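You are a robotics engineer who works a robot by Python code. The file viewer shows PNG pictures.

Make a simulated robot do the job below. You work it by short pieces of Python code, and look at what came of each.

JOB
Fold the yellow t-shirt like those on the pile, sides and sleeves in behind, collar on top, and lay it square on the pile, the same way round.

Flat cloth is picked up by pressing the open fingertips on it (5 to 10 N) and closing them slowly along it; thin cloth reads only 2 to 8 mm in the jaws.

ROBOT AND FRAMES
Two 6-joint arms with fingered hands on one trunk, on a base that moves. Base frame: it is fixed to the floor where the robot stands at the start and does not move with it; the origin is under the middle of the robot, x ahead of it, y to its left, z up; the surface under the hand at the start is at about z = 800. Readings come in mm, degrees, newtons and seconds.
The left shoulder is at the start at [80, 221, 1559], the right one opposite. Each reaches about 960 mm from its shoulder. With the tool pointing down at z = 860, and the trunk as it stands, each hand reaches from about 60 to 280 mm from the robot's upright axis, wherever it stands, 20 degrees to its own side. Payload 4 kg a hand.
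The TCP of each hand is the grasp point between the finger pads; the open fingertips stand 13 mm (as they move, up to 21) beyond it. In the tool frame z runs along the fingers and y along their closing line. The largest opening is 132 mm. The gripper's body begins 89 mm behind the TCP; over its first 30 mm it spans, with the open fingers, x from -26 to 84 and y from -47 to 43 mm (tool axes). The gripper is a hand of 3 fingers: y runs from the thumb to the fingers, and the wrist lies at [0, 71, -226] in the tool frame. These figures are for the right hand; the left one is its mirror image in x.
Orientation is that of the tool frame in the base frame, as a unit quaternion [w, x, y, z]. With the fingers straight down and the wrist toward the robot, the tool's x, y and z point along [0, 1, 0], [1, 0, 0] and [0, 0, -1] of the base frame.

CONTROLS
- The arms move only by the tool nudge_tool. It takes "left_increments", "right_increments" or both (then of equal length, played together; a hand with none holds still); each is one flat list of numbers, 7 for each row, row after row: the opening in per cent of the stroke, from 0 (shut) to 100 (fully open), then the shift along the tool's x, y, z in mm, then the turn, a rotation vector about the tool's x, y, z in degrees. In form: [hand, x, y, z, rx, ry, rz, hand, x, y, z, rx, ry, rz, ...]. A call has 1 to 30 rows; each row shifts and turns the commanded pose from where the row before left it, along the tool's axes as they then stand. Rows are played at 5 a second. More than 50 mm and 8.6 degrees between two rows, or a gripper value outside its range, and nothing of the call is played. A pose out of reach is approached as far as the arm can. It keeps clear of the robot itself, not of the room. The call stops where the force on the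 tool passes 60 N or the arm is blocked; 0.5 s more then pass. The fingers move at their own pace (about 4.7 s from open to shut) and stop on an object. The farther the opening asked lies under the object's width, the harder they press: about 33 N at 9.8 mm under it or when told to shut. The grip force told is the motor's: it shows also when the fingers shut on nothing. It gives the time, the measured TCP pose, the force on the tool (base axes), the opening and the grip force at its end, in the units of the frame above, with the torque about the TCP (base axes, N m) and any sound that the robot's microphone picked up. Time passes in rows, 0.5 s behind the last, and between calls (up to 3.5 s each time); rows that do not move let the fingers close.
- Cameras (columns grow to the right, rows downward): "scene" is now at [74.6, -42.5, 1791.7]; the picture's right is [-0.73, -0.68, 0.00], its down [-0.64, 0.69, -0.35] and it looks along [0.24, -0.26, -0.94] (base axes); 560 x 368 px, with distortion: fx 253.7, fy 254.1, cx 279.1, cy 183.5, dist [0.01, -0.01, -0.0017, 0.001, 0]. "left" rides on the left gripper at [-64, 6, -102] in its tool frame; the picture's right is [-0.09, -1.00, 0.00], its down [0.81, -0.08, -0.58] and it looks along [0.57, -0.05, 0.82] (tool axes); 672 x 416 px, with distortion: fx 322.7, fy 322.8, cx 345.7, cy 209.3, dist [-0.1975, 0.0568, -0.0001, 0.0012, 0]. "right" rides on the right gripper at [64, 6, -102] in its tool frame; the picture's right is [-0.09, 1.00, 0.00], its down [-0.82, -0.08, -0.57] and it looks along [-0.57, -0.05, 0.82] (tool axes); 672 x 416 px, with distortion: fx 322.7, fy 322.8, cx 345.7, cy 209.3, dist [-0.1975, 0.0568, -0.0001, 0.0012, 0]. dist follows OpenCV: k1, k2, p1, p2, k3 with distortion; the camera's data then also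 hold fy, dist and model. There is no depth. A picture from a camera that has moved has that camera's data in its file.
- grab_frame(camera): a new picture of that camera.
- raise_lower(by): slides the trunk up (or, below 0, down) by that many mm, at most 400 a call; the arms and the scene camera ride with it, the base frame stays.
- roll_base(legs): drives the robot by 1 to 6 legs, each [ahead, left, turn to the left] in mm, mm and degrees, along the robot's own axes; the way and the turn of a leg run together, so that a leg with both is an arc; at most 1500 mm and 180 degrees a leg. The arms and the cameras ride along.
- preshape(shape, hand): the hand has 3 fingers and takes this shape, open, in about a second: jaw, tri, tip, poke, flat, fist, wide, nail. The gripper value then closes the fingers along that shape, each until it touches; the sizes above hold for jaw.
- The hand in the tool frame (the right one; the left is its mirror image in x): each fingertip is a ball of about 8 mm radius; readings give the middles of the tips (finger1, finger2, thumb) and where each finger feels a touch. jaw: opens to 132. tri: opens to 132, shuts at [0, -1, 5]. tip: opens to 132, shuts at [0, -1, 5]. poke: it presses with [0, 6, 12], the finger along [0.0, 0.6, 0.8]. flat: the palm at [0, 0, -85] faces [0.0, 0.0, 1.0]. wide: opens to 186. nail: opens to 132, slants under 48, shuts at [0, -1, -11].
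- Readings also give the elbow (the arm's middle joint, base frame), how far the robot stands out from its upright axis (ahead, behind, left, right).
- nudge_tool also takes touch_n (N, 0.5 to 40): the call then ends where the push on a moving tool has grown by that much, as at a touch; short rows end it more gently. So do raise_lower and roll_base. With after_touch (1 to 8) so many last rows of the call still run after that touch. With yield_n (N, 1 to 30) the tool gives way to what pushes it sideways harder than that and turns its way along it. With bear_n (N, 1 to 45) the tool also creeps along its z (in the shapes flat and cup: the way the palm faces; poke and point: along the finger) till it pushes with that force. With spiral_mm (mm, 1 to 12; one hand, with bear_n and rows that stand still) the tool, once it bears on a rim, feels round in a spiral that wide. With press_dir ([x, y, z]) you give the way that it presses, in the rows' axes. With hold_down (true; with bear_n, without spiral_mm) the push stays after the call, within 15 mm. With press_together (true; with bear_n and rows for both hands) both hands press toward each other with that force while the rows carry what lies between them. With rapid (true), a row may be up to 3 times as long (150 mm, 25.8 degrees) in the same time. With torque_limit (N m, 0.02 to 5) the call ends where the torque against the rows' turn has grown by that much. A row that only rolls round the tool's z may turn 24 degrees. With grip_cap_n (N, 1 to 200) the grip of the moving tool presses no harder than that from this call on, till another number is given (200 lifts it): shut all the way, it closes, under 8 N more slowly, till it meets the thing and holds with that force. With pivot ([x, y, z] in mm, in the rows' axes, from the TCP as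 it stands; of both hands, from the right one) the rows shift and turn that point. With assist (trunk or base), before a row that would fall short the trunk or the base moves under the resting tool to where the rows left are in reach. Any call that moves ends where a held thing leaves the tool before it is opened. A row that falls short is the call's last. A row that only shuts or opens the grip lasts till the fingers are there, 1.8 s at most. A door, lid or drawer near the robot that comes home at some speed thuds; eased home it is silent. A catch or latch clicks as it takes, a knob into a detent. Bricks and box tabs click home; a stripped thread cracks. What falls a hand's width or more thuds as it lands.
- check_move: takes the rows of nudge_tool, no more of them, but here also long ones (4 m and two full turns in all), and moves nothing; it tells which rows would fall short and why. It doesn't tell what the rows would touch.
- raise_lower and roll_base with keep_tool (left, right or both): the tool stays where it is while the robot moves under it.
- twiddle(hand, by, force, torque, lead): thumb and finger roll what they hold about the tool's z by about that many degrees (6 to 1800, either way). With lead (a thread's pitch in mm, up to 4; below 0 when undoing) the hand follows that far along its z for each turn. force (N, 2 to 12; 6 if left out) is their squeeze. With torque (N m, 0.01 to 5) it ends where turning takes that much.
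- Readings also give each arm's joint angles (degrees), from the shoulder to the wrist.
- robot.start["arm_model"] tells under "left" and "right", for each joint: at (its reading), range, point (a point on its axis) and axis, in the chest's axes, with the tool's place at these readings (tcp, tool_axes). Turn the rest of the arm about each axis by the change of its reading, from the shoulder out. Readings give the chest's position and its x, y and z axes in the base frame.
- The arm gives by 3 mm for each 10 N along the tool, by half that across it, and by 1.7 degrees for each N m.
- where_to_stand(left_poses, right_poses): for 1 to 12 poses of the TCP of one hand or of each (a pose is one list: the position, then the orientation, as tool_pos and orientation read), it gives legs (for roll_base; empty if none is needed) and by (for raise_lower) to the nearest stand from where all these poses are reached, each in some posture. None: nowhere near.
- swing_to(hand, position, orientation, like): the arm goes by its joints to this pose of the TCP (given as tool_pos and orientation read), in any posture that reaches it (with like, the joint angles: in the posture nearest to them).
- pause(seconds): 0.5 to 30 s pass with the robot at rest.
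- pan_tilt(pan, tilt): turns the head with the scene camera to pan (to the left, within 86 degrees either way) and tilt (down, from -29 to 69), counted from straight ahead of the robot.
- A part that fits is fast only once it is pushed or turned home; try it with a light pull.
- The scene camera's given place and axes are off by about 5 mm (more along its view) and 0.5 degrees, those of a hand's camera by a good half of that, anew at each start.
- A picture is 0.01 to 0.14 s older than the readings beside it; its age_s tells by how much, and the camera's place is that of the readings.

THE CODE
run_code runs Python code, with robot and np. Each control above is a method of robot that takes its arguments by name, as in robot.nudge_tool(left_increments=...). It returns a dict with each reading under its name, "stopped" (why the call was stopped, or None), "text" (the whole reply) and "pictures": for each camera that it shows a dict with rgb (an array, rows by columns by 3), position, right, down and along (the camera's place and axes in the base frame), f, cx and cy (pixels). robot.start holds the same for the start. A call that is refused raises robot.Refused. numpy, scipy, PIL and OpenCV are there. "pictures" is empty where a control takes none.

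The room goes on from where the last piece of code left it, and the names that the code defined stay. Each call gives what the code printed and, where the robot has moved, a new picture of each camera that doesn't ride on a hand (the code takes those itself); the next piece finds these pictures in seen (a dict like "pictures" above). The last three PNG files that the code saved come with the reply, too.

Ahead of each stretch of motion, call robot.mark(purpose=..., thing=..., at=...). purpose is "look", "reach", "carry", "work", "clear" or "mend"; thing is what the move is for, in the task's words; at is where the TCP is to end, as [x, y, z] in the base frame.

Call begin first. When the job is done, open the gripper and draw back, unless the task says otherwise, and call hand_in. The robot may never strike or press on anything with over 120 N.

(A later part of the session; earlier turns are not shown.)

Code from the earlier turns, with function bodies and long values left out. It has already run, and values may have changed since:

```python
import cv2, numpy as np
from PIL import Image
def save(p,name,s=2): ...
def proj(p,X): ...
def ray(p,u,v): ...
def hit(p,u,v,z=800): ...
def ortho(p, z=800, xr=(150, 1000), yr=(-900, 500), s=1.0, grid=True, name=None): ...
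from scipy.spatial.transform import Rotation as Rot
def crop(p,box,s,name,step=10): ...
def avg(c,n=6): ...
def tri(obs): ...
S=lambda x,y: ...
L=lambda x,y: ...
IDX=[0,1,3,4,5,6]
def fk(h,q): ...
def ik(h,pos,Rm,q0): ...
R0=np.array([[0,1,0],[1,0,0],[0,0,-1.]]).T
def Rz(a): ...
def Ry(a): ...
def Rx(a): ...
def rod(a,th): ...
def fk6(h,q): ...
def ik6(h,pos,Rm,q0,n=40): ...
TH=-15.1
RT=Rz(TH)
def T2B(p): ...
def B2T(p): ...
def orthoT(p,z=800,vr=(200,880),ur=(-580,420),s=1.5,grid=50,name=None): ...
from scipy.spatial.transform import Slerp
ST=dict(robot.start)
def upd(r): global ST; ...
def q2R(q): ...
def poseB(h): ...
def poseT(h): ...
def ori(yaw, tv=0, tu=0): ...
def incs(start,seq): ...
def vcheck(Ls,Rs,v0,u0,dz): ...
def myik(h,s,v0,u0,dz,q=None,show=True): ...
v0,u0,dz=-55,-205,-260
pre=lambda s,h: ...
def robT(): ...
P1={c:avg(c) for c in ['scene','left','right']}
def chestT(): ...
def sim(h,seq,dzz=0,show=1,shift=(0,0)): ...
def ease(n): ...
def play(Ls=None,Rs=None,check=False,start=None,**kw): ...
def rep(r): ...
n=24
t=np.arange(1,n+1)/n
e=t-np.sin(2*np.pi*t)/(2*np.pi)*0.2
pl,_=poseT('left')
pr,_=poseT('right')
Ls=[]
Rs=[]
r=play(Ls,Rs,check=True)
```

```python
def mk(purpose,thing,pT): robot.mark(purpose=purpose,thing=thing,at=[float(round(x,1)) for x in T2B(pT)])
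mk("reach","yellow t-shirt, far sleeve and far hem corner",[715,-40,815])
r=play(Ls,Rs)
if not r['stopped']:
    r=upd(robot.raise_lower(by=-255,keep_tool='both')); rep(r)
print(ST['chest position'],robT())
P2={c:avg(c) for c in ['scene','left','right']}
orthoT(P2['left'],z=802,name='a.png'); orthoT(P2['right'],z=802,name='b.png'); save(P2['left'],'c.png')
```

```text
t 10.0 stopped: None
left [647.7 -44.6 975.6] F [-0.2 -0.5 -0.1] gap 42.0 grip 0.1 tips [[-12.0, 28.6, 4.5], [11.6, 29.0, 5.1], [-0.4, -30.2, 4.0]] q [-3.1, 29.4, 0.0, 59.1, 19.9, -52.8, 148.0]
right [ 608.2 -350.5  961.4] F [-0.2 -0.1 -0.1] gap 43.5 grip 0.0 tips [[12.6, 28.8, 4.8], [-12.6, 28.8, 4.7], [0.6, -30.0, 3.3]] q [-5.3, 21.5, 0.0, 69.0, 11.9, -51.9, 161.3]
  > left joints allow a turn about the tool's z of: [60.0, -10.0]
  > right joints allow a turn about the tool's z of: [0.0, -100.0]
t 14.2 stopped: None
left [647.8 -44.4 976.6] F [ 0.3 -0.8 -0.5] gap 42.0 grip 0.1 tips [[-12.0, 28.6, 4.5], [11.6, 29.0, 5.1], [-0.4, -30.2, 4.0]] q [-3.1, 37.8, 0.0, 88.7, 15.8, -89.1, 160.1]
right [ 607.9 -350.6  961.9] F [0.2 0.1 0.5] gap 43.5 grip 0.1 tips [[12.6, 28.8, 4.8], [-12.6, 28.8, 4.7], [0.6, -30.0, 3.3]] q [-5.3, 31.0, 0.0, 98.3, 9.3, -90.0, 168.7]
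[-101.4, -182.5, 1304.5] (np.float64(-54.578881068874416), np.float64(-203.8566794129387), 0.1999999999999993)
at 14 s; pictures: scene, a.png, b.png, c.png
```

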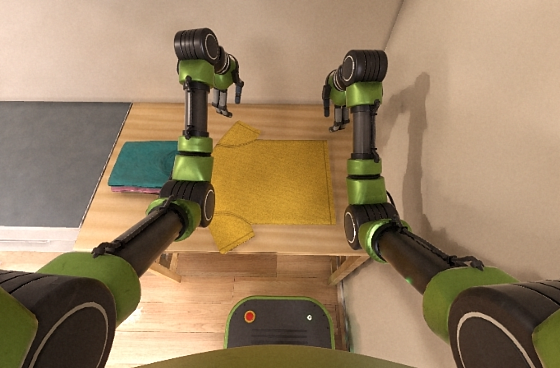

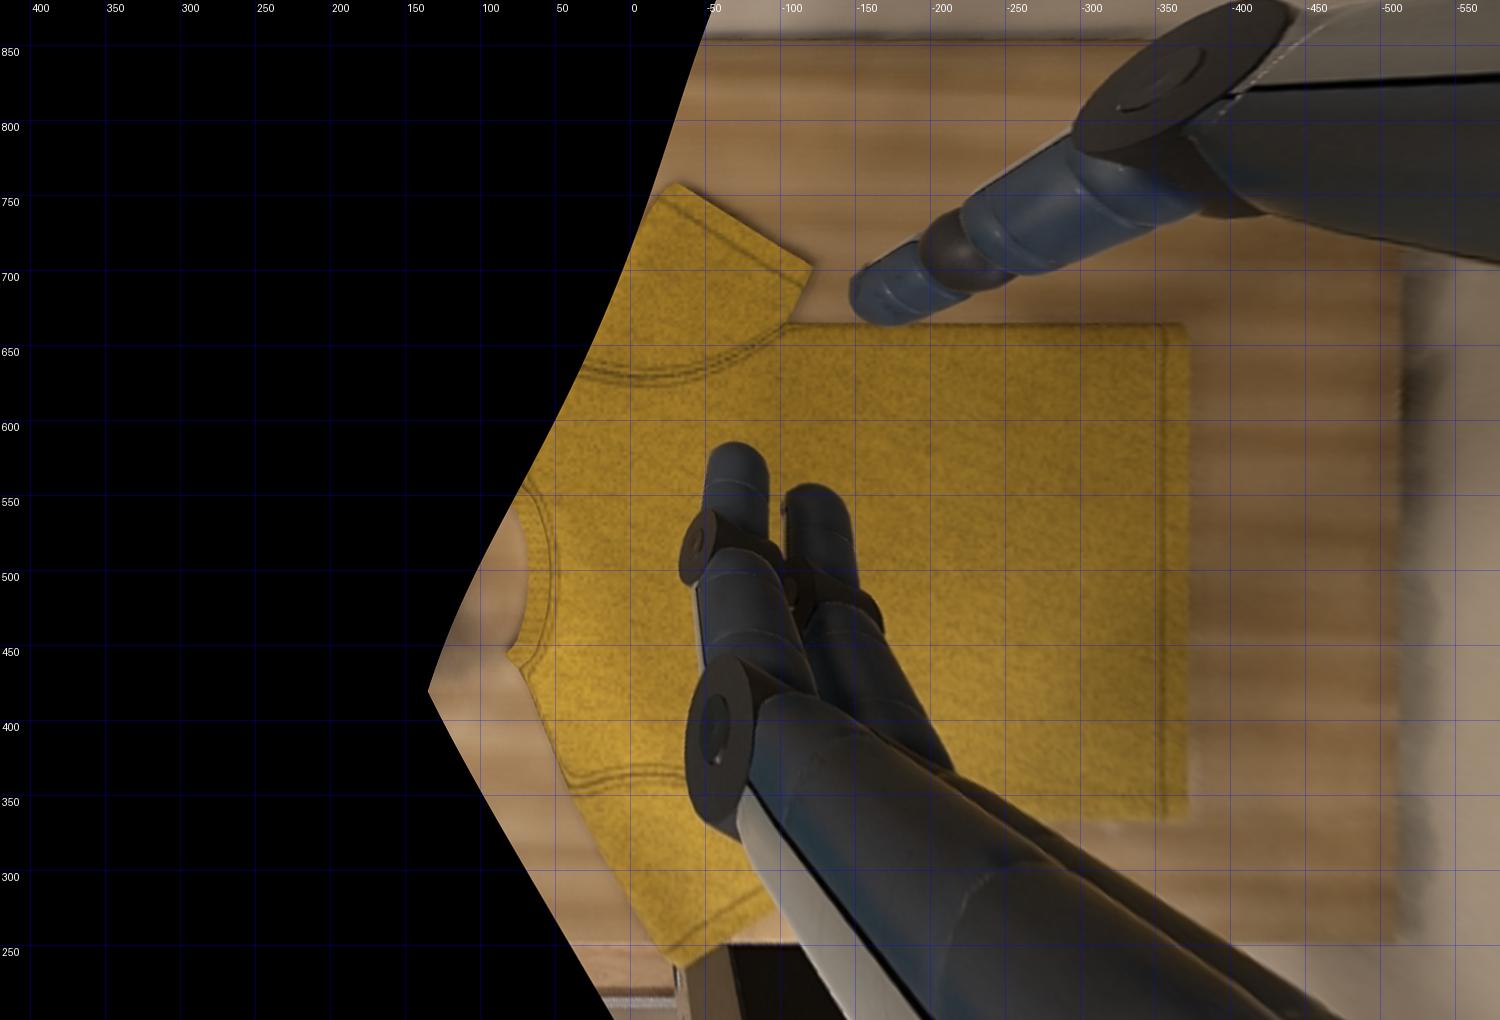

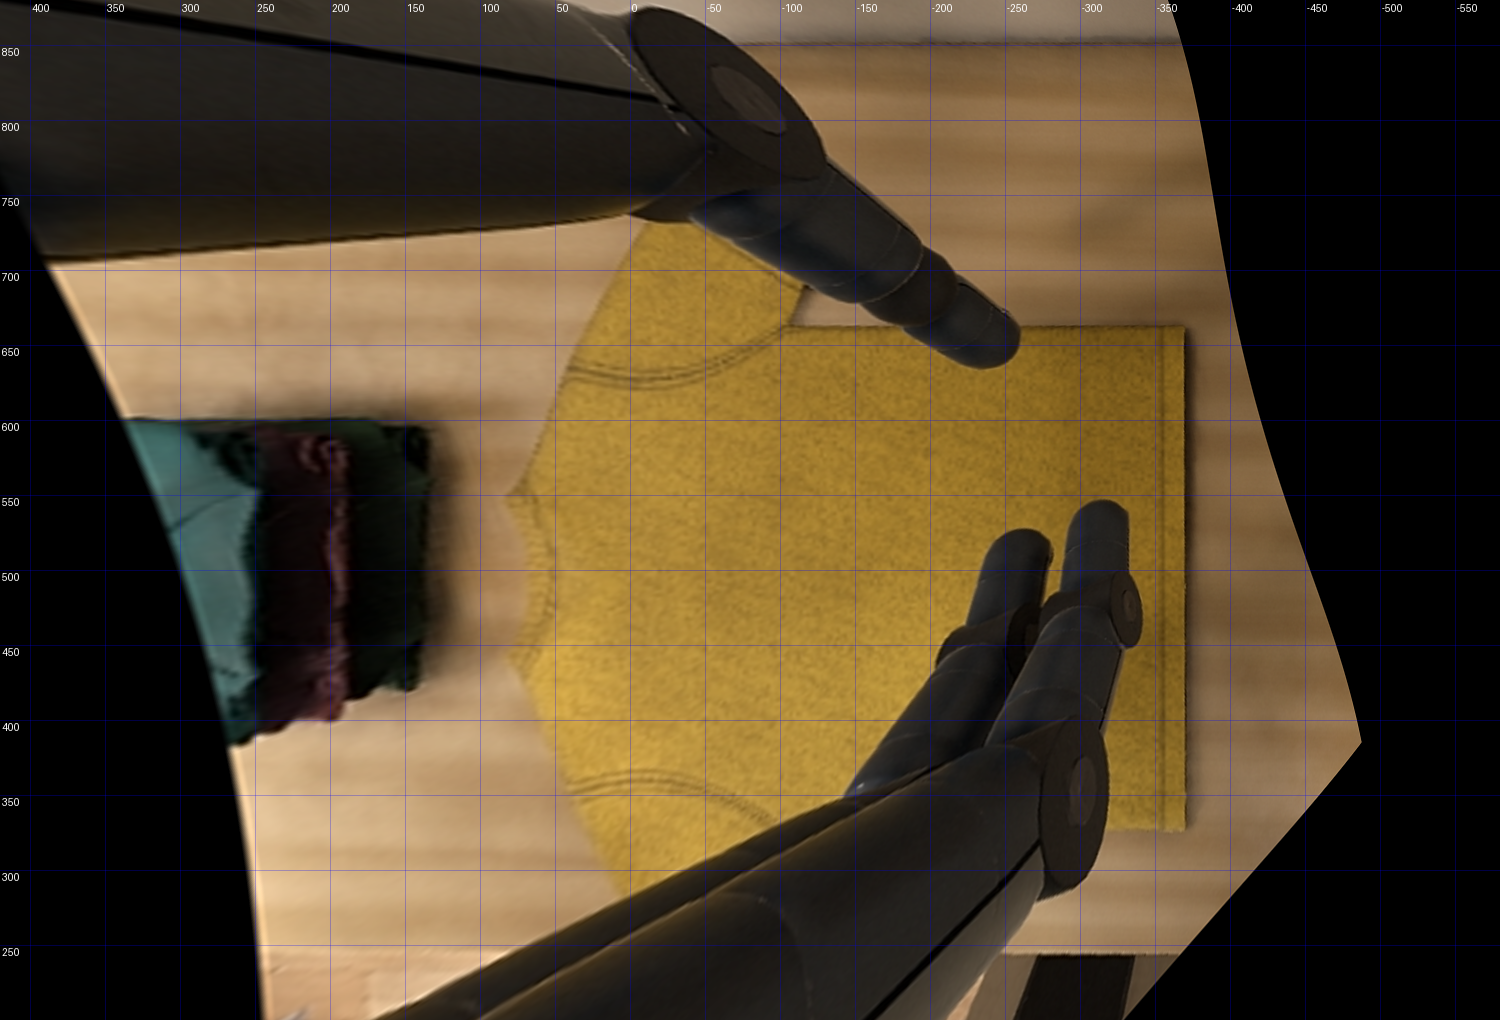

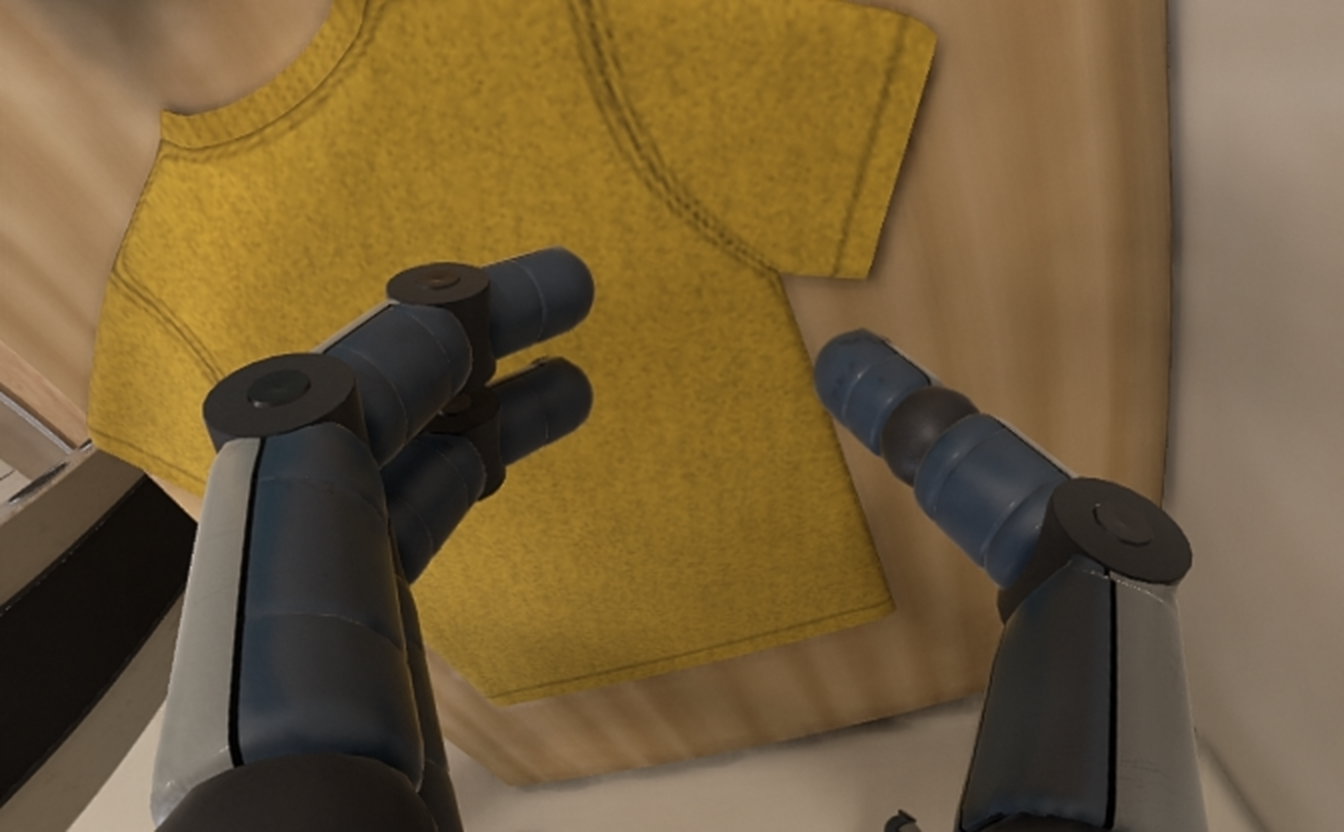

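```python
def line(h,p1,R1,g1,n,g0=None,start=None,lift=0,ez=None):
    p0,Ra=start if start else poseT(h)
    g0=g1 if g0 is None else g0
    sl=Slerp([0,1],Rot.from_matrix([Ra,R1])); out=[]
    for s in ease(n):
        s=min(1,max(0,s)); p=p0+(np.array(p1,float)-p0)*s
        if ez: p[2]=p0[2]+(p1[2]-p0[2])*s**ez
        p[2]+=lift*np.sin(np.pi*s)
        out.append((p,sl(s).as_matrix(),g0+(g1-g0)*s))
    return out
def still(h,g,n):
    p,R=poseT(h); return [(p,R,g)]*n
Ls=line('left',[715,-34.5,824],ori(152),32,8,ez=1.4)
Rs=line('right',[633,-346,824],ori(-160),28,8,g0=32,ez=1.4)
print(sim('left',Ls,show=8),sim('right',Rs,show=8))
r=play(Ls,Rs)
if not r['stopped']:
    r=play(still('left',32,6),still('right',28,6),bear_n=7)
P3={c:avg(c,3) for c in ['left','right']}
save(P3['left'],'a.png'); save(P3['right'],'b.png')
```

```text
left 0 [652. -44. 973.] [ -3.  39.  86.  16. -87. 160.] 0.0
left 7 [715. -34. 824.] [ -2.  43.  51.  19. -59. 149.] 0.0
right 0 [ 610. -350.  959.] [ -5.  31.  97.  10. -89. 168.] 0.2
right 7 [ 633. -346.  824.] [ -5.  27.  79.  10. -68. 165.] 0.0
0.019888489584998847 0.15215004196346726
t 16.3 stopped: None
left [715.3 -34.1 823.1] F [-0.6 -0.3  0.7] gap 42.0 grip 0.1 tips [[-12.0, 28.6, 4.5], [11.6, 29.0, 5.1], [-0.4, -30.2, 4.0]] q [-1.8, 42.4, 0.0, 53.5, 19.1, -60.4, 149.5]
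right [ 633.2 -345.9  823.5] F [-0.1  0.6  0.4] gap 37.2 grip 0.1 tips [[11.9, 27.6, 6.9], [-11.6, 26.9, 6.3], [-0.1, -28.5, 3.8]] q [-5.6, 26.7, 0.0, 80.4, 9.9, -68.2, 165.2]
  > left joints allow a turn about the tool's z of: [50.0, -10.0]
  > right joints allow a turn about the tool's z of: [0.0, -140.0]
t 18.2 stopped: None
left [715.5 -34.4 816.4] F [-1.6  0.3  7.7] gap 41.0 grip 0.1 tips [[-12.0, 28.6, 4.5], [11.6, 29.0, 5.1], [-0.4, -30.2, 4.0]] q [-1.8, 42.8, 0.0, 51.5, 19.5, -58.7, 148.8]
right [ 632.3 -346.   814.4] F [-1.2 -0.2  5.3] gap 34.0 grip 3.7 tips [[12.1, 21.0, 3.9], [-12.1, 21.6, 3.5], [0.1, -22.5, 1.7]] q [-5.6, 26.7, 0.0, 78.8, 10.0, -66.8, 164.9]
  > left_mean force: [-0.7, 0.17, 4.06]
  > right_mean force: [-0.23, -0.12, 3.38]
  > left joints allow a turn about the tool's z of: [40.0, -10.0]
  > right joints allow a turn about the tool's z of: [0.0, -130.0]
at 18 s; pictures: scene, a.png, b.png
```

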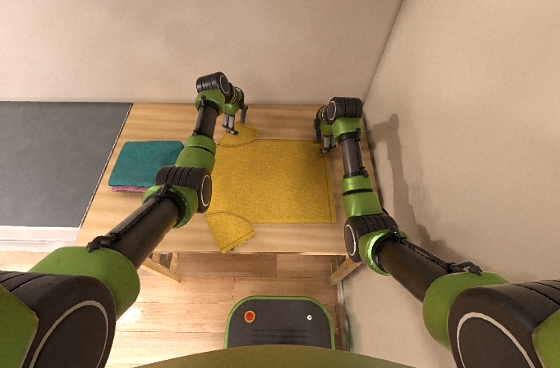

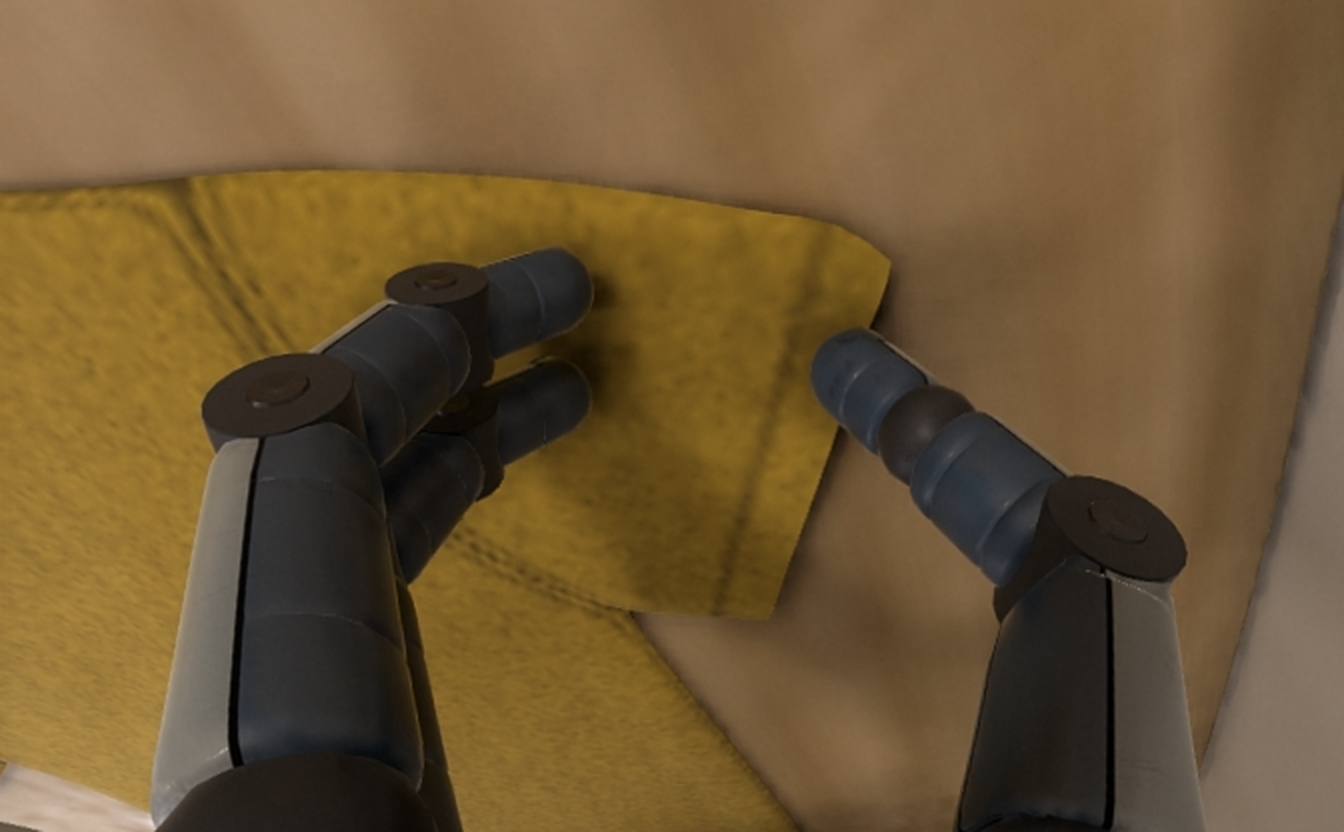

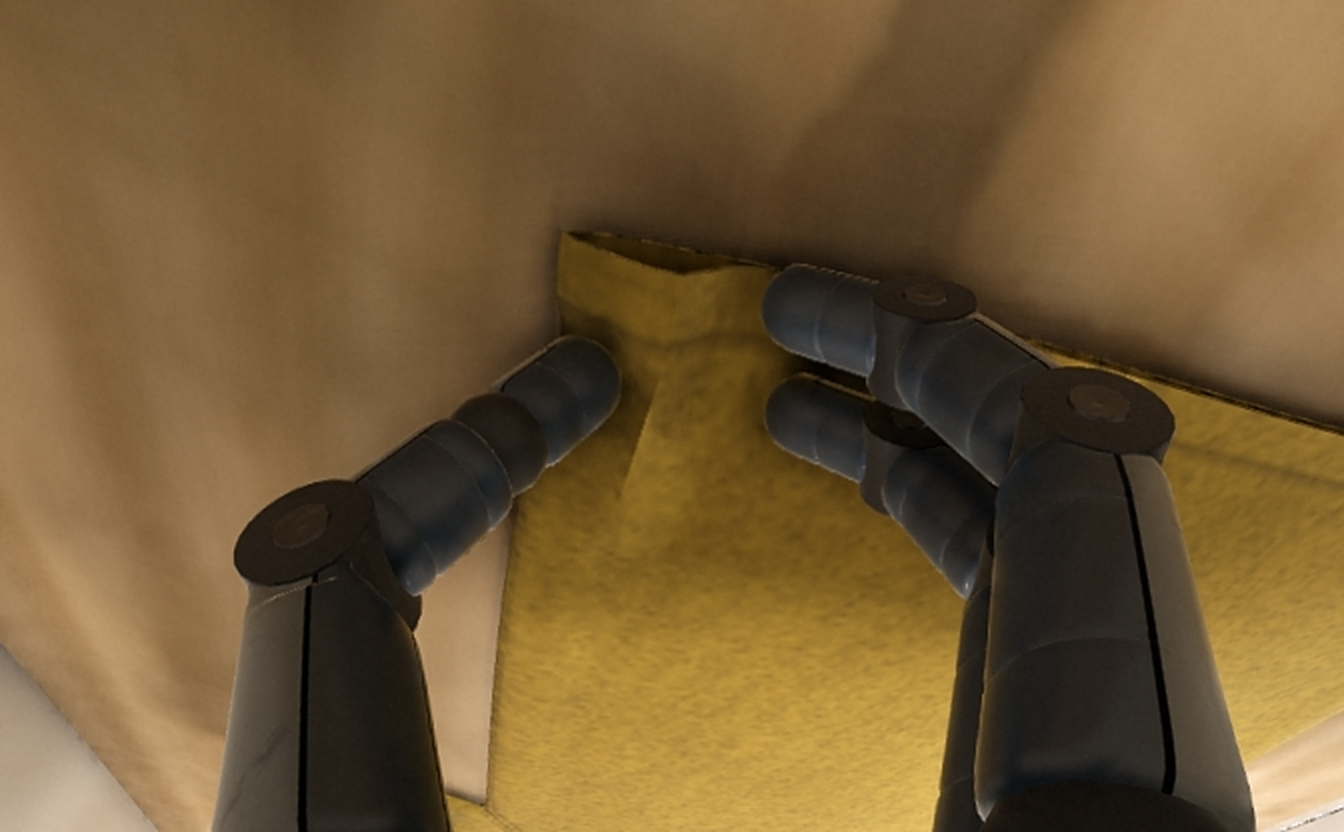

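```python
def pinch(h,g0,shift,n=10,tail=4):
    p,R=poseT(h); out=[]
    for i in range(1,n+1):
        out.append((p+R[:,1]*shift*i/n,R,g0*(1-i/n)))
    return out+[out[-1]]*tail
mk("work","yellow t-shirt, pinch far side",[700,-27,816])
r=play(pinch('left',32,16),pinch('right',26,11),bear_n=7)
P3={c:avg(c,3) for c in ['left','right']}
save(P3['left'],'a.png'); save(P3['right'],'b.png')
```

```text
t 21.4 stopped: None
left [702.1 -27.4 812.7] F [ 1.  -1.9  7.3] gap 10.8 grip 32.7 tips [[-12.2, 7.6, 2.6], [12.2, 6.0, 2.0], [0.1, -5.0, -0.8]] q [-1.2, 39.5, 0.0, 56.9, 19.5, -60.6, 148.9]
right [ 623.8 -349.3  812.7] F [2.  1.5 6.2] gap 10.0 grip 33.0 tips [[12.0, 6.2, 1.8], [-11.7, 5.7, 2.5], [0.9, -7.1, -0.2]] q [-5.3, 24.9, 0.0, 81.3, 10.2, -67.1, 164.7]
  > left_mean force: [1.01, -2.43, 6.09]
  > right_mean force: [2.31, 1.09, 6.71]
  > left joints allow a turn about the tool's z of: [50.0, -10.0]
  > right joints allow a turn about the tool's z of: [0.0, -120.0]
at 21 s; pictures: scene, a.png, b.png
```

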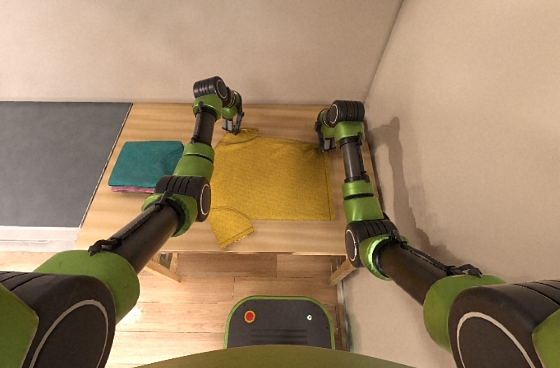

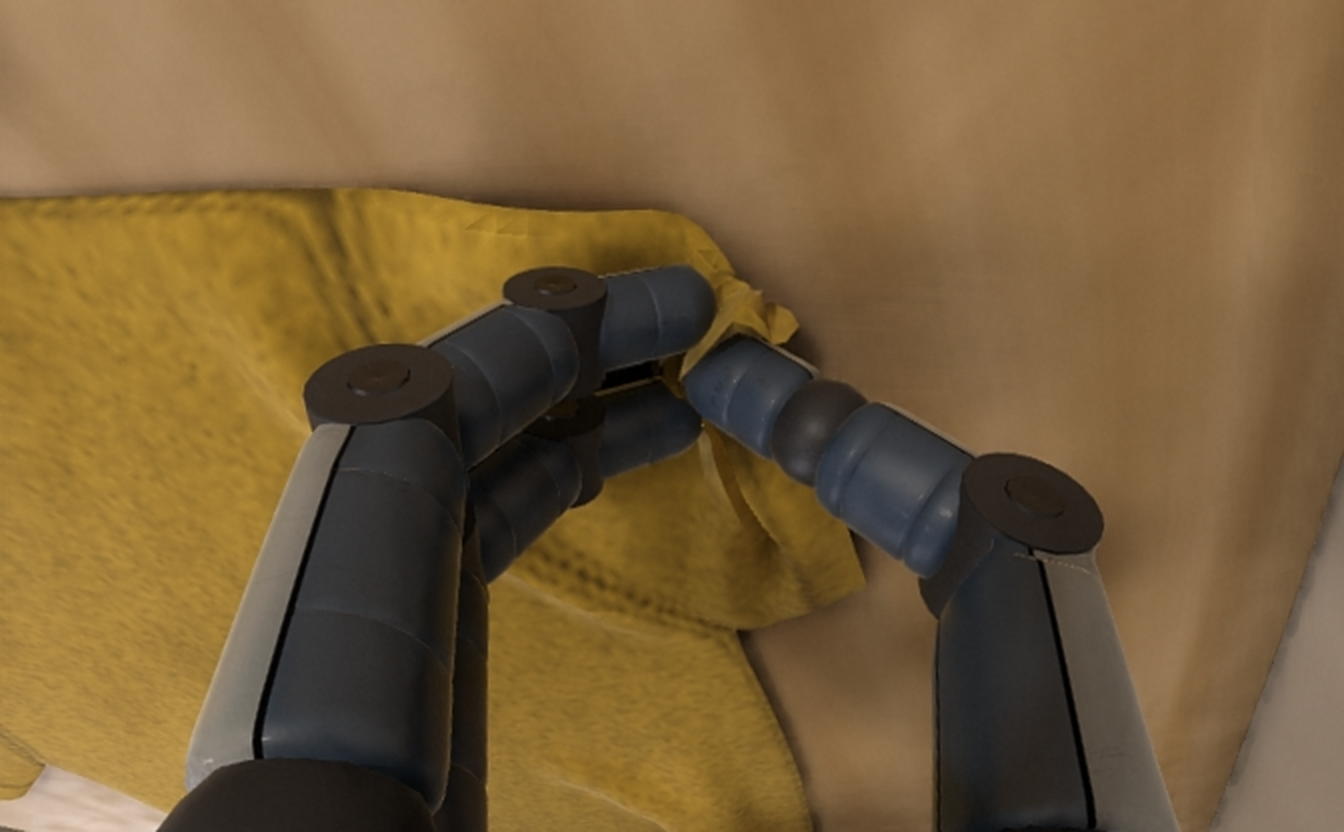

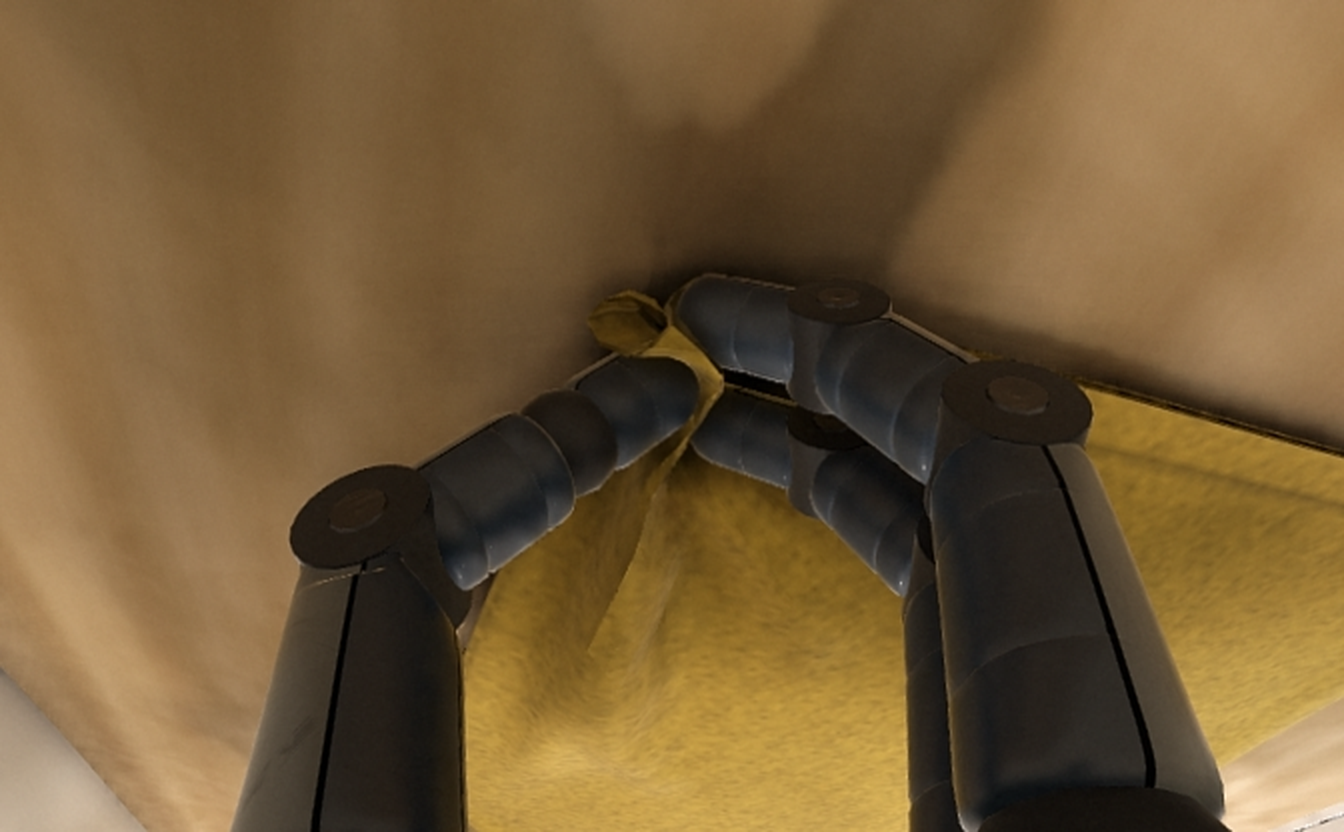

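```python
P4={'scene':avg('scene')}
a=orthoT(P2['scene'],z=803,vr=(220,800),ur=(-450,150),s=1.4); b=orthoT(P4['scene'],z=803,vr=(220,800),ur=(-450,150),s=1.4)
def side(ims,name):
    W=sum(i.width for i in ims); H=max(i.height for i in ims); o=Image.new('RGB',(W,H)); x=0
    for i in ims: o.paste(i,(x,0)); x+=i.width
    o.save(name)
side([a,b],'a.png')
def ymask(p,z=803,vr=(220,800),ur=(-450,400)):
    im=np.array(orthoT(p,z=z,vr=vr,ur=ur,s=1,grid=False)).astype(float)
    return im[...,2]/(im[...,0]+1)
def edges(p,us,z=803,th=.40):
    m=ymask(p,z)
    for u in us:
        col=m[:,int(400-u)-2:int(400-u)+3].mean(1); b=(col<th).astype(int); d=np.diff(b)
        print('u',u,'runs',[800-i-1 for i in np.nonzero(d)[0]])
def edgesu(p,vs,z=803,th=.40):
    m=ymask(p,z)
    for v in vs:
        row=m[int(800-v)-2:int(800-v)+3].mean(0); b=(row<th).astype(int); d=np.diff(b)
        print('v',v,'runs',[400-i-1 for i in np.nonzero(d)[0]])
for p in (P2['scene'],P4['scene']):
    edges(p,[-150,-250,-350]); edgesu(p,[350,450,550])
```

```text
u -150 runs [np.int64(666), np.int64(329), np.int64(244), np.int64(241), np.int64(237), np.int64(231), np.int64(224)]
u -250 runs [np.int64(665), np.int64(327)]
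u -350 runs [np.int64(678), np.int64(672), np.int64(665), np.int64(326), np.int64(233), np.int64(229), np.int64(225)]
v 350 runs [np.int64(181), np.int64(175), np.int64(105), np.int64(103), np.int64(90), np.int64(85), np.int64(76), np.int64(69), np.int64(67), np.int64(47), np.int64(44), np.int64(34), np.int64(33), np.int64(30), np.int64(22), np.int64(19), np.int64(13), np.int64(-381), np.int64(-405), np.int64(-408)]
v 450 runs [np.int64(135), np.int64(133), np.int64(38), np.int64(34), np.int64(20), np.int64(-382), np.int64(-428), np.int64(-443)]
v 550 runs [np.int64(59), np.int64(-385), np.int64(-441)]
u -150 runs [np.int64(685), np.int64(343), np.int64(243), np.int64(240), np.int64(238), np.int64(230), np.int64(223)]
u -250 runs [np.int64(779), np.int64(770), np.int64(669), np.int64(341)]
u -350 runs [np.int64(769), np.int64(765), np.int64(752), np.int64(749), np.int64(736), np.int64(731), np.int64(714), np.int64(709), np.int64(641), np.int64(630), np.int64(611), np.int64(340), np.int64(235), np.int64(229), np.int64(224)]
v 350 runs [np.int64(207), np.int64(205), np.int64(128), np.int64(122), np.int64(121), np.int64(117), np.int64(99), np.int64(93), np.int64(85), np.int64(79), np.int64(76), np.int64(63), np.int64(60), np.int64(53), np.int64(44), np.int64(26), np.int64(23), np.int64(-379), np.int64(-412), np.int64(-428)]
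v 450 runs [np.int64(176), np.int64(175), np.int64(135), np.int64(134), np.int64(61), np.int64(58), np.int64(35), np.int64(-380), np.int64(-411), np.int64(-425)]
v 550 runs [np.int64(72), np.int64(69), np.int64(63), np.int64(-382), np.int64(-384), np.int64(-387), np.int64(-431), np.int64(-434)]
at 21 s; pictures: a.png
```

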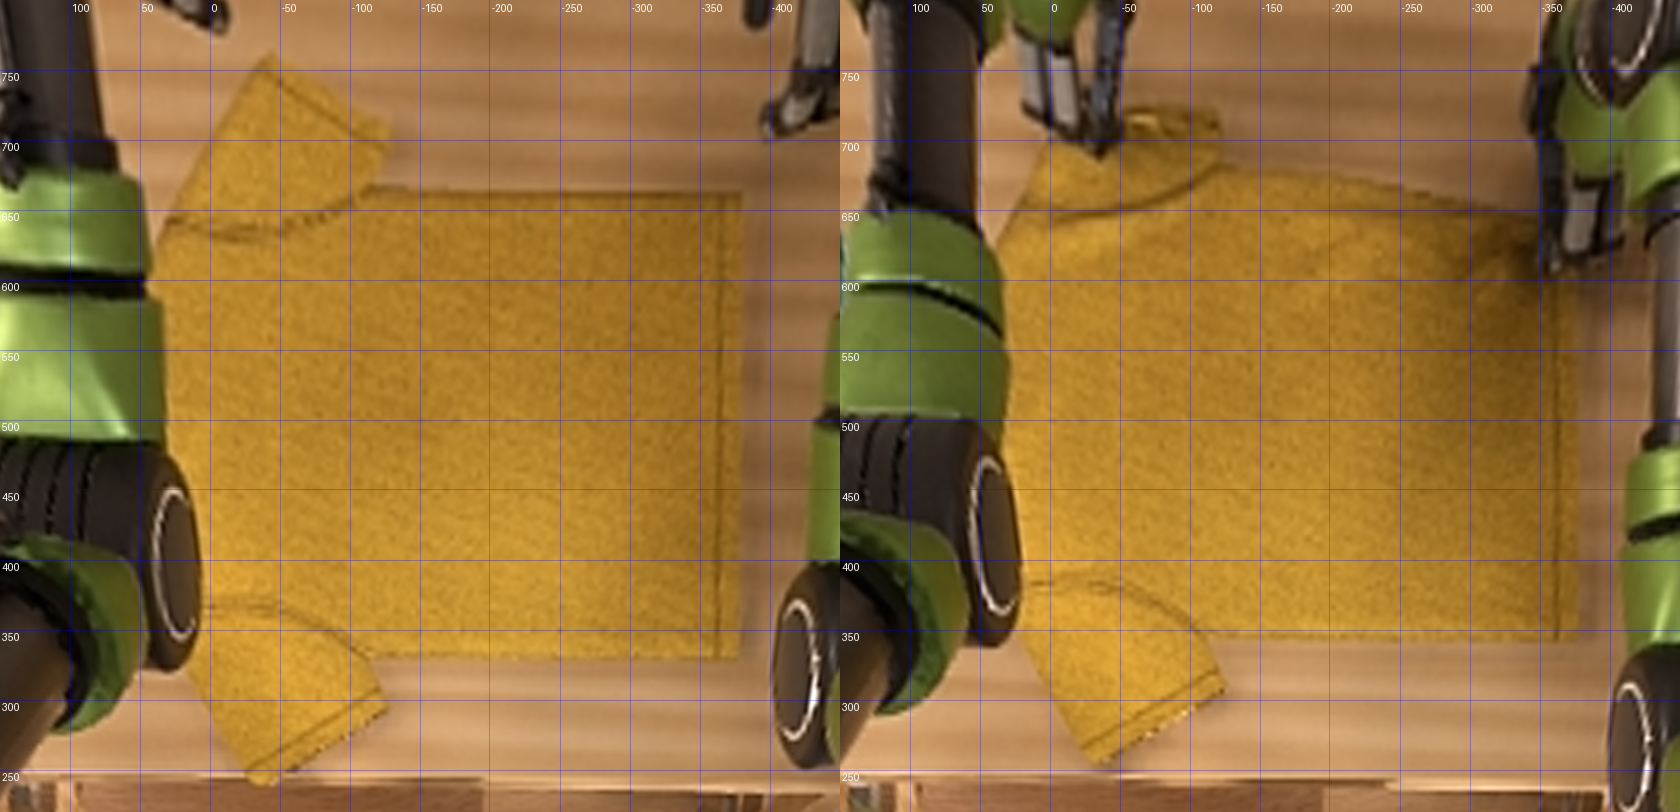

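```python
def toolpt(h,p,u,v,xplane):
    pos,R=poseB(h); o=R.T@(p['position']-pos); d=R.T@ray(p,u,v); t=(xplane-o[0])/d[0]; return (o+t*d).round(1)
for nm,u,v,x in [('f dist',838,300,21),('f mid',1018,395,22),('f tip',706,312,12),('th dist',570,440,0),('th mid',357,510,11),('th tip',665,392,0)]:
    print(nm,toolpt('right',P3['right'],u/2,v/2,x))
def arc(h,p1,yaw1,tv1,H,n,g=0,yaw0=None,tu1=0,pw=1.0):
    p0,Ra=poseT(h); sl=Slerp([0,1],Rot.from_matrix([Ra,ori(yaw1,tv1,tu1)])); out=[]
    for s in ease(n):
        s=min(1,s); a=np.pi*s; w=(1-np.cos(a))/2
        p=p0+(np.array(p1,float)-p0)*w; p[2]+=H*np.sin(a)**pw if s<1 else 0
        out.append((p,sl(s).as_matrix(),g))
    return out
Ls=arc('left',[500,-27,838],158,-35,80,16); Rs=arc('right',[572,-349,834],-163,-38,22,16)
print(sim('left',Ls,show=4),sim('right',Rs,show=4))
r=play(Ls,Rs,check=True)
```

```text
f dist [ 21.   25.4 -13.5]
f mid [ 22.   40.7 -43.5]
f tip [12.   4.9  4.7]
th dist [  0.  -19.7 -15.2]
th mid [ 11.  -43.  -42.7]
th tip [ 0.  -3.8 -2.5]
left 0 [702. -27. 821.] [ -1.  39.  58.  19. -60. 149.] 0.0
left 4 [675. -27. 871.] [ -2.  30.  80.  17. -66. 153.] 0.0
left 8 [572. -27. 906.] [ -2.  10. 113.  15. -65. 156.] 0.0
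left 12 [506. -27. 865.] [ -4.  -9. 121.  16. -45. 152.] 0.0
left 15 [500. -27. 838.] [ -4. -13. 118.  19. -34. 148.] 0.0
right 0 [ 624. -349.  815.] [ -5.  24.  81.  10. -66. 164.] 0.1
right 4 [ 617. -349.  831.] [ -5.  19.  90.  10. -62. 164.] 0.0
right 8 [ 590. -349.  847.] [ -7.   8. 104.   8. -50. 164.] 0.0
right 12 [ 574. -349.  841.] [ -8.  -1. 107.   6. -34. 164.] 0.0
right 15 [ 572. -349.  834.] [ -8.  -3. 106.   6. -26. 163.] 0.1
0.03603586957571959 0.18578801990841362
every row is in reach
left fingertips at the last pose, as now bent (base frame): [[478.0, -143.0, 831.0], [466.0, -163.0, 827.0], [477.0, -159.0, 838.0]]
right fingertips at the last pose, as now bent (base frame): [[456.0, -498.0, 827.0], [457.0, -475.0, 823.0], [466.0, -485.0, 834.0]]
at 21 s; pictures: scene
```

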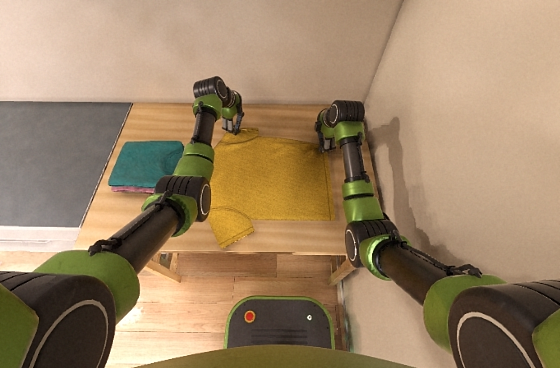

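```python
Ls=arc('left',[500,-28,838],174,-35,80,18); Rs=arc('right',[572,-349,834],-166,-38,22,18)
print(sim('left',Ls,show=6),sim('right',Rs,show=6))
mk("work","yellow t-shirt, fold far side in",[500,-28,838])
r=play(Ls,Rs)
def look(z=806,vr=(220,800),ur=(-450,150),n=3):
    global PP
    PP={c:avg(c,n) for c in ['scene','left','right']}
    orthoT(PP['scene'],z=z,vr=vr,ur=ur,s=1.8,name='a.png'); save(PP['left'],'b.png'); save(PP['right'],'c.png')
look()
```

```text
left 0 [702. -27. 820.] [ -1.  39.  57.  19. -60. 150.] 0.0
left 6 [650. -28. 889.] [ -2.  25.  91.  14. -66. 160.] 0.0
left 12 [519. -28. 883.] [ -6.  -5. 121.   3. -49. 172.] 2.1
left 13 [510. -28. 872.] [ -6.  -8. 121.   1. -44. 172.] 10.4
left 14 [505. -28. 862.] [ -7. -10. 121.  -1. -40. 172.] 18.9
left 15 [502. -28. 853.] [ -7. -11. 120.  -3. -36. 172.] 27.4
left 16 [500. -28. 845.] [ -8. -12. 119.  -5. -33. 172.] 35.7
left 17 [500. -28. 838.] [ -8. -13. 118.  -7. -31. 172.] 44.5
right 0 [ 624. -349.  815.] [ -5.  25.  81.  10. -66. 164.] 0.1
right 6 [ 611. -349.  837.] [ -6.  16.  95.   8. -59. 166.] 0.0
right 12 [ 577. -349.  845.] [ -8.   1. 107.   4. -39. 168.] 0.0
right 17 [ 572. -349.  834.] [ -9.  -3. 106.   1. -26. 171.] 0.1
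44.490925568766194 0.18898735193179605
t 24.8 stopped: None
left [513.9 -26.7 873.5] F [ 0.1 -1.2 -0.3] gap 10.2 grip 33.6 tips [[-12.2, 7.6, 2.6], [12.2, 6.0, 2.0], [0.1, -5.0, -0.8]] q [-5.2, -6.8, 0.0, 121.9, 3.5, -46.5, 172.5]
right [ 573.4 -348.8  839.1] F [-1.6  1.5  0. ] gap 10.0 grip 33.1 tips [[12.0, 6.2, 1.8], [-11.7, 5.7, 2.5], [-0.3, -6.0, -0.1]] q [-8.7, -0.6, 0.0, 107.8, 1.7, -35.3, 169.9]
  > left hand out of reach, approached as far as the arm can: row 14 (row 14: joint 6 at its end (1 is at the shoulder); short by 7.0 mm and 1.0 degrees)
  > left joints allow a turn about the tool's z of: [110.0, 0.0]
  > right joints allow a turn about the tool's z of: [0.0, -130.0]
at 25 s; pictures: scene, a.png, b.png, c.png
```

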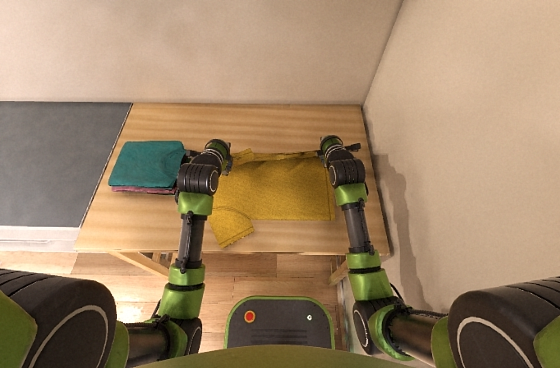

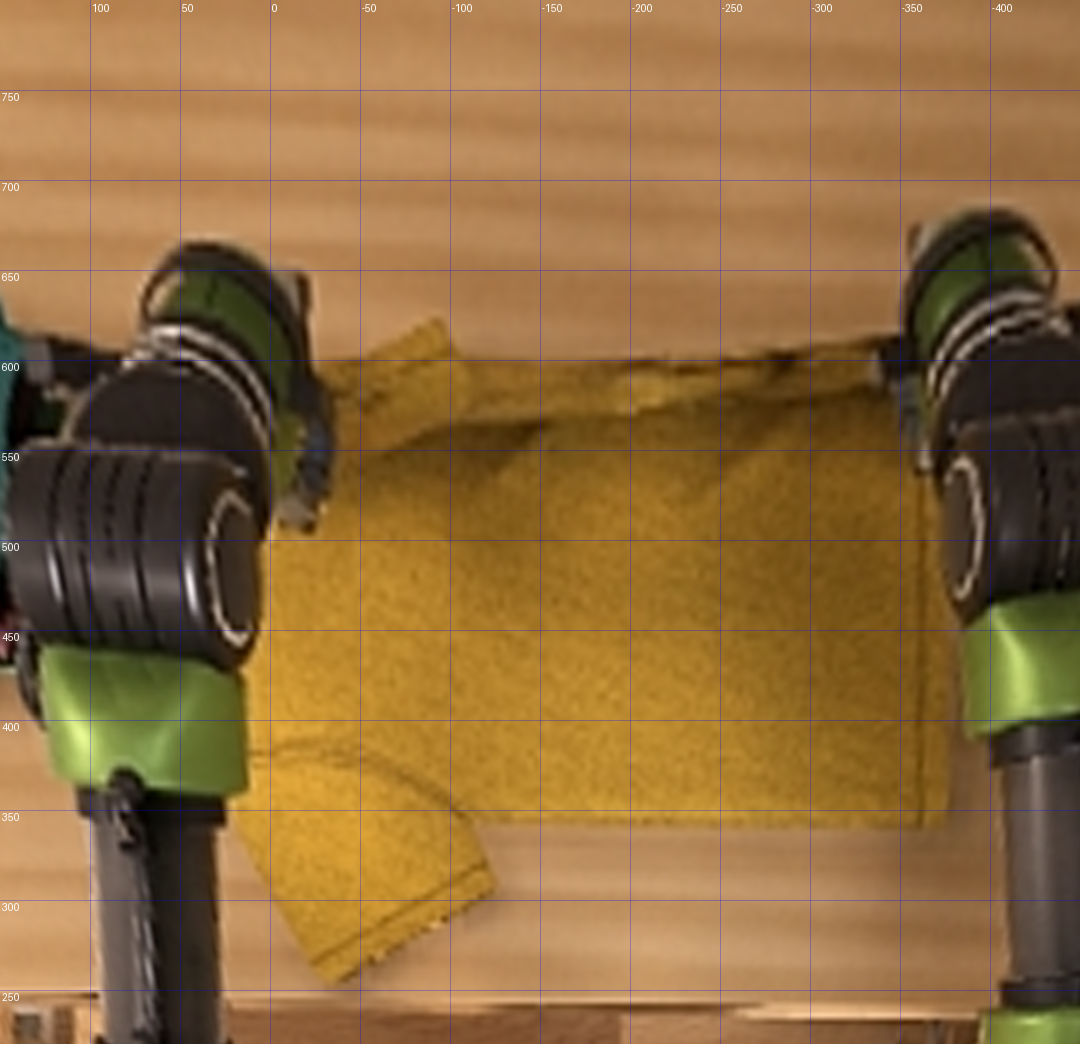

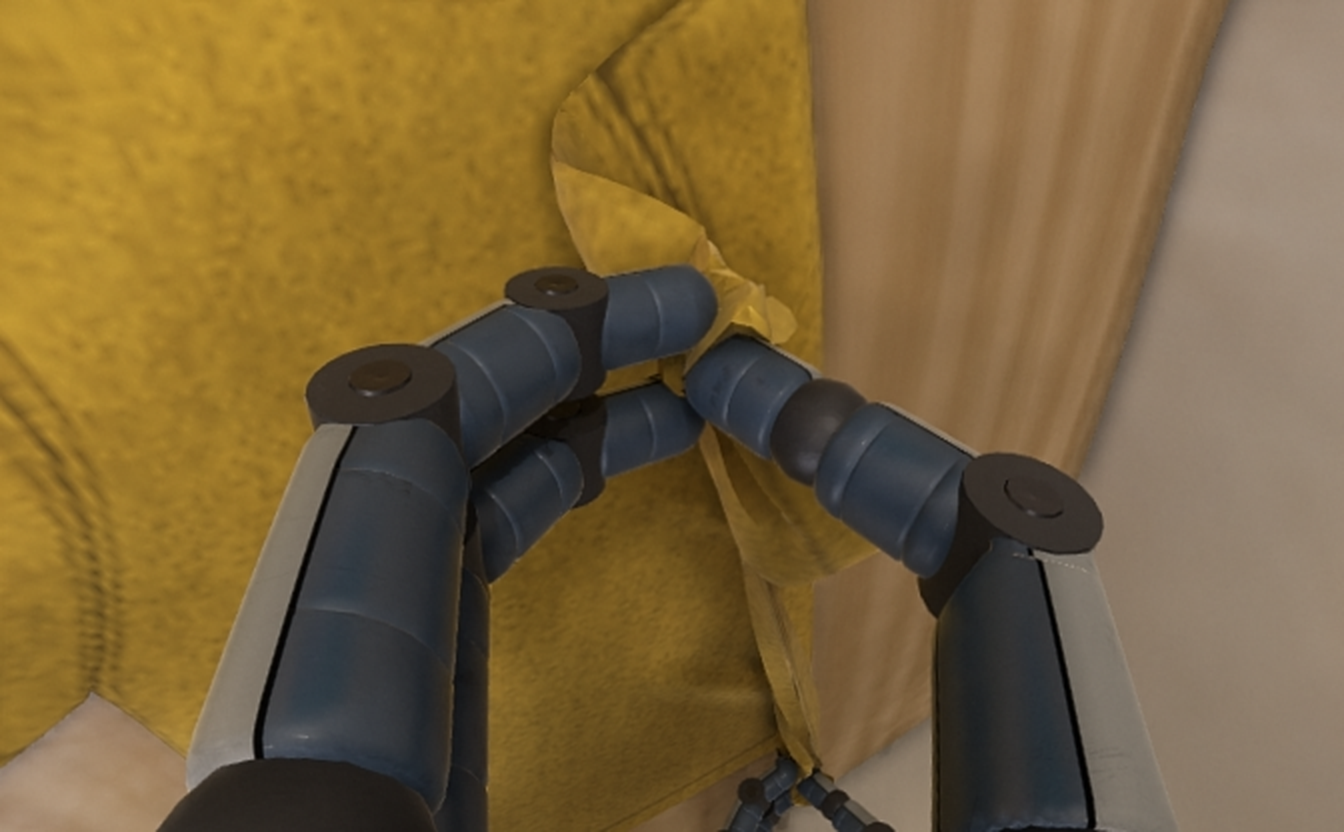

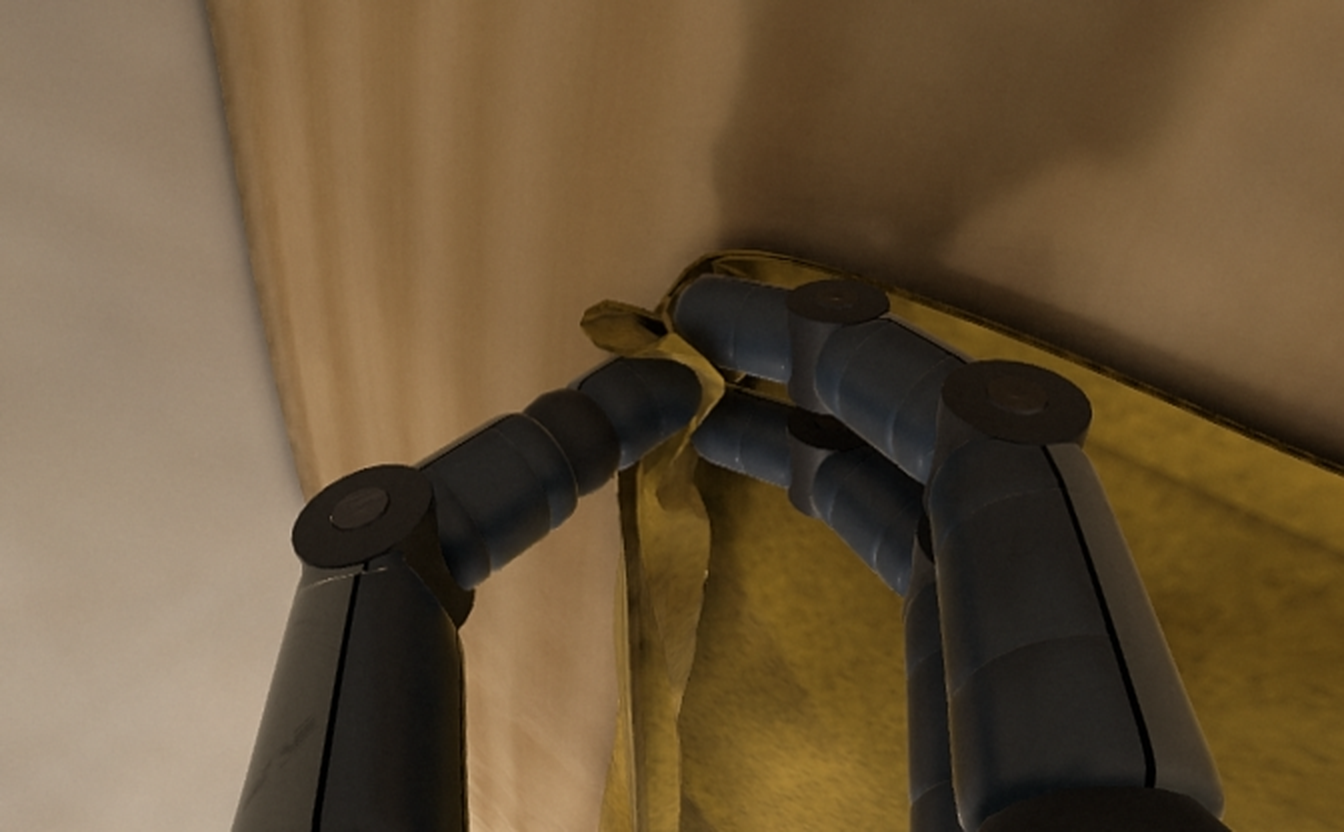

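```python
a=orthoT(PP['left'],z=807,vr=(420,680),ur=(-420,120),s=2.6,name='a.png')
b=orthoT(PP['right'],z=807,vr=(420,680),ur=(-420,120),s=2.6,name='b.png')
crop(PP['scene'],(195,130,355,200),9,'c.png')
print(Rot.from_matrix(poseT('left')[1]@R0.T).as_euler('zyx',degrees=True),Rot.from_matrix(poseT('right')[1]@R0.T).as_euler('zyx',degrees=True))
```

```text
[169.39879058 -28.64270577  -1.27756382] [-1.65241021e+02 -3.24658315e+01 -1.19936604e-02]
at 25 s; pictures: a.png, b.png, c.png
```

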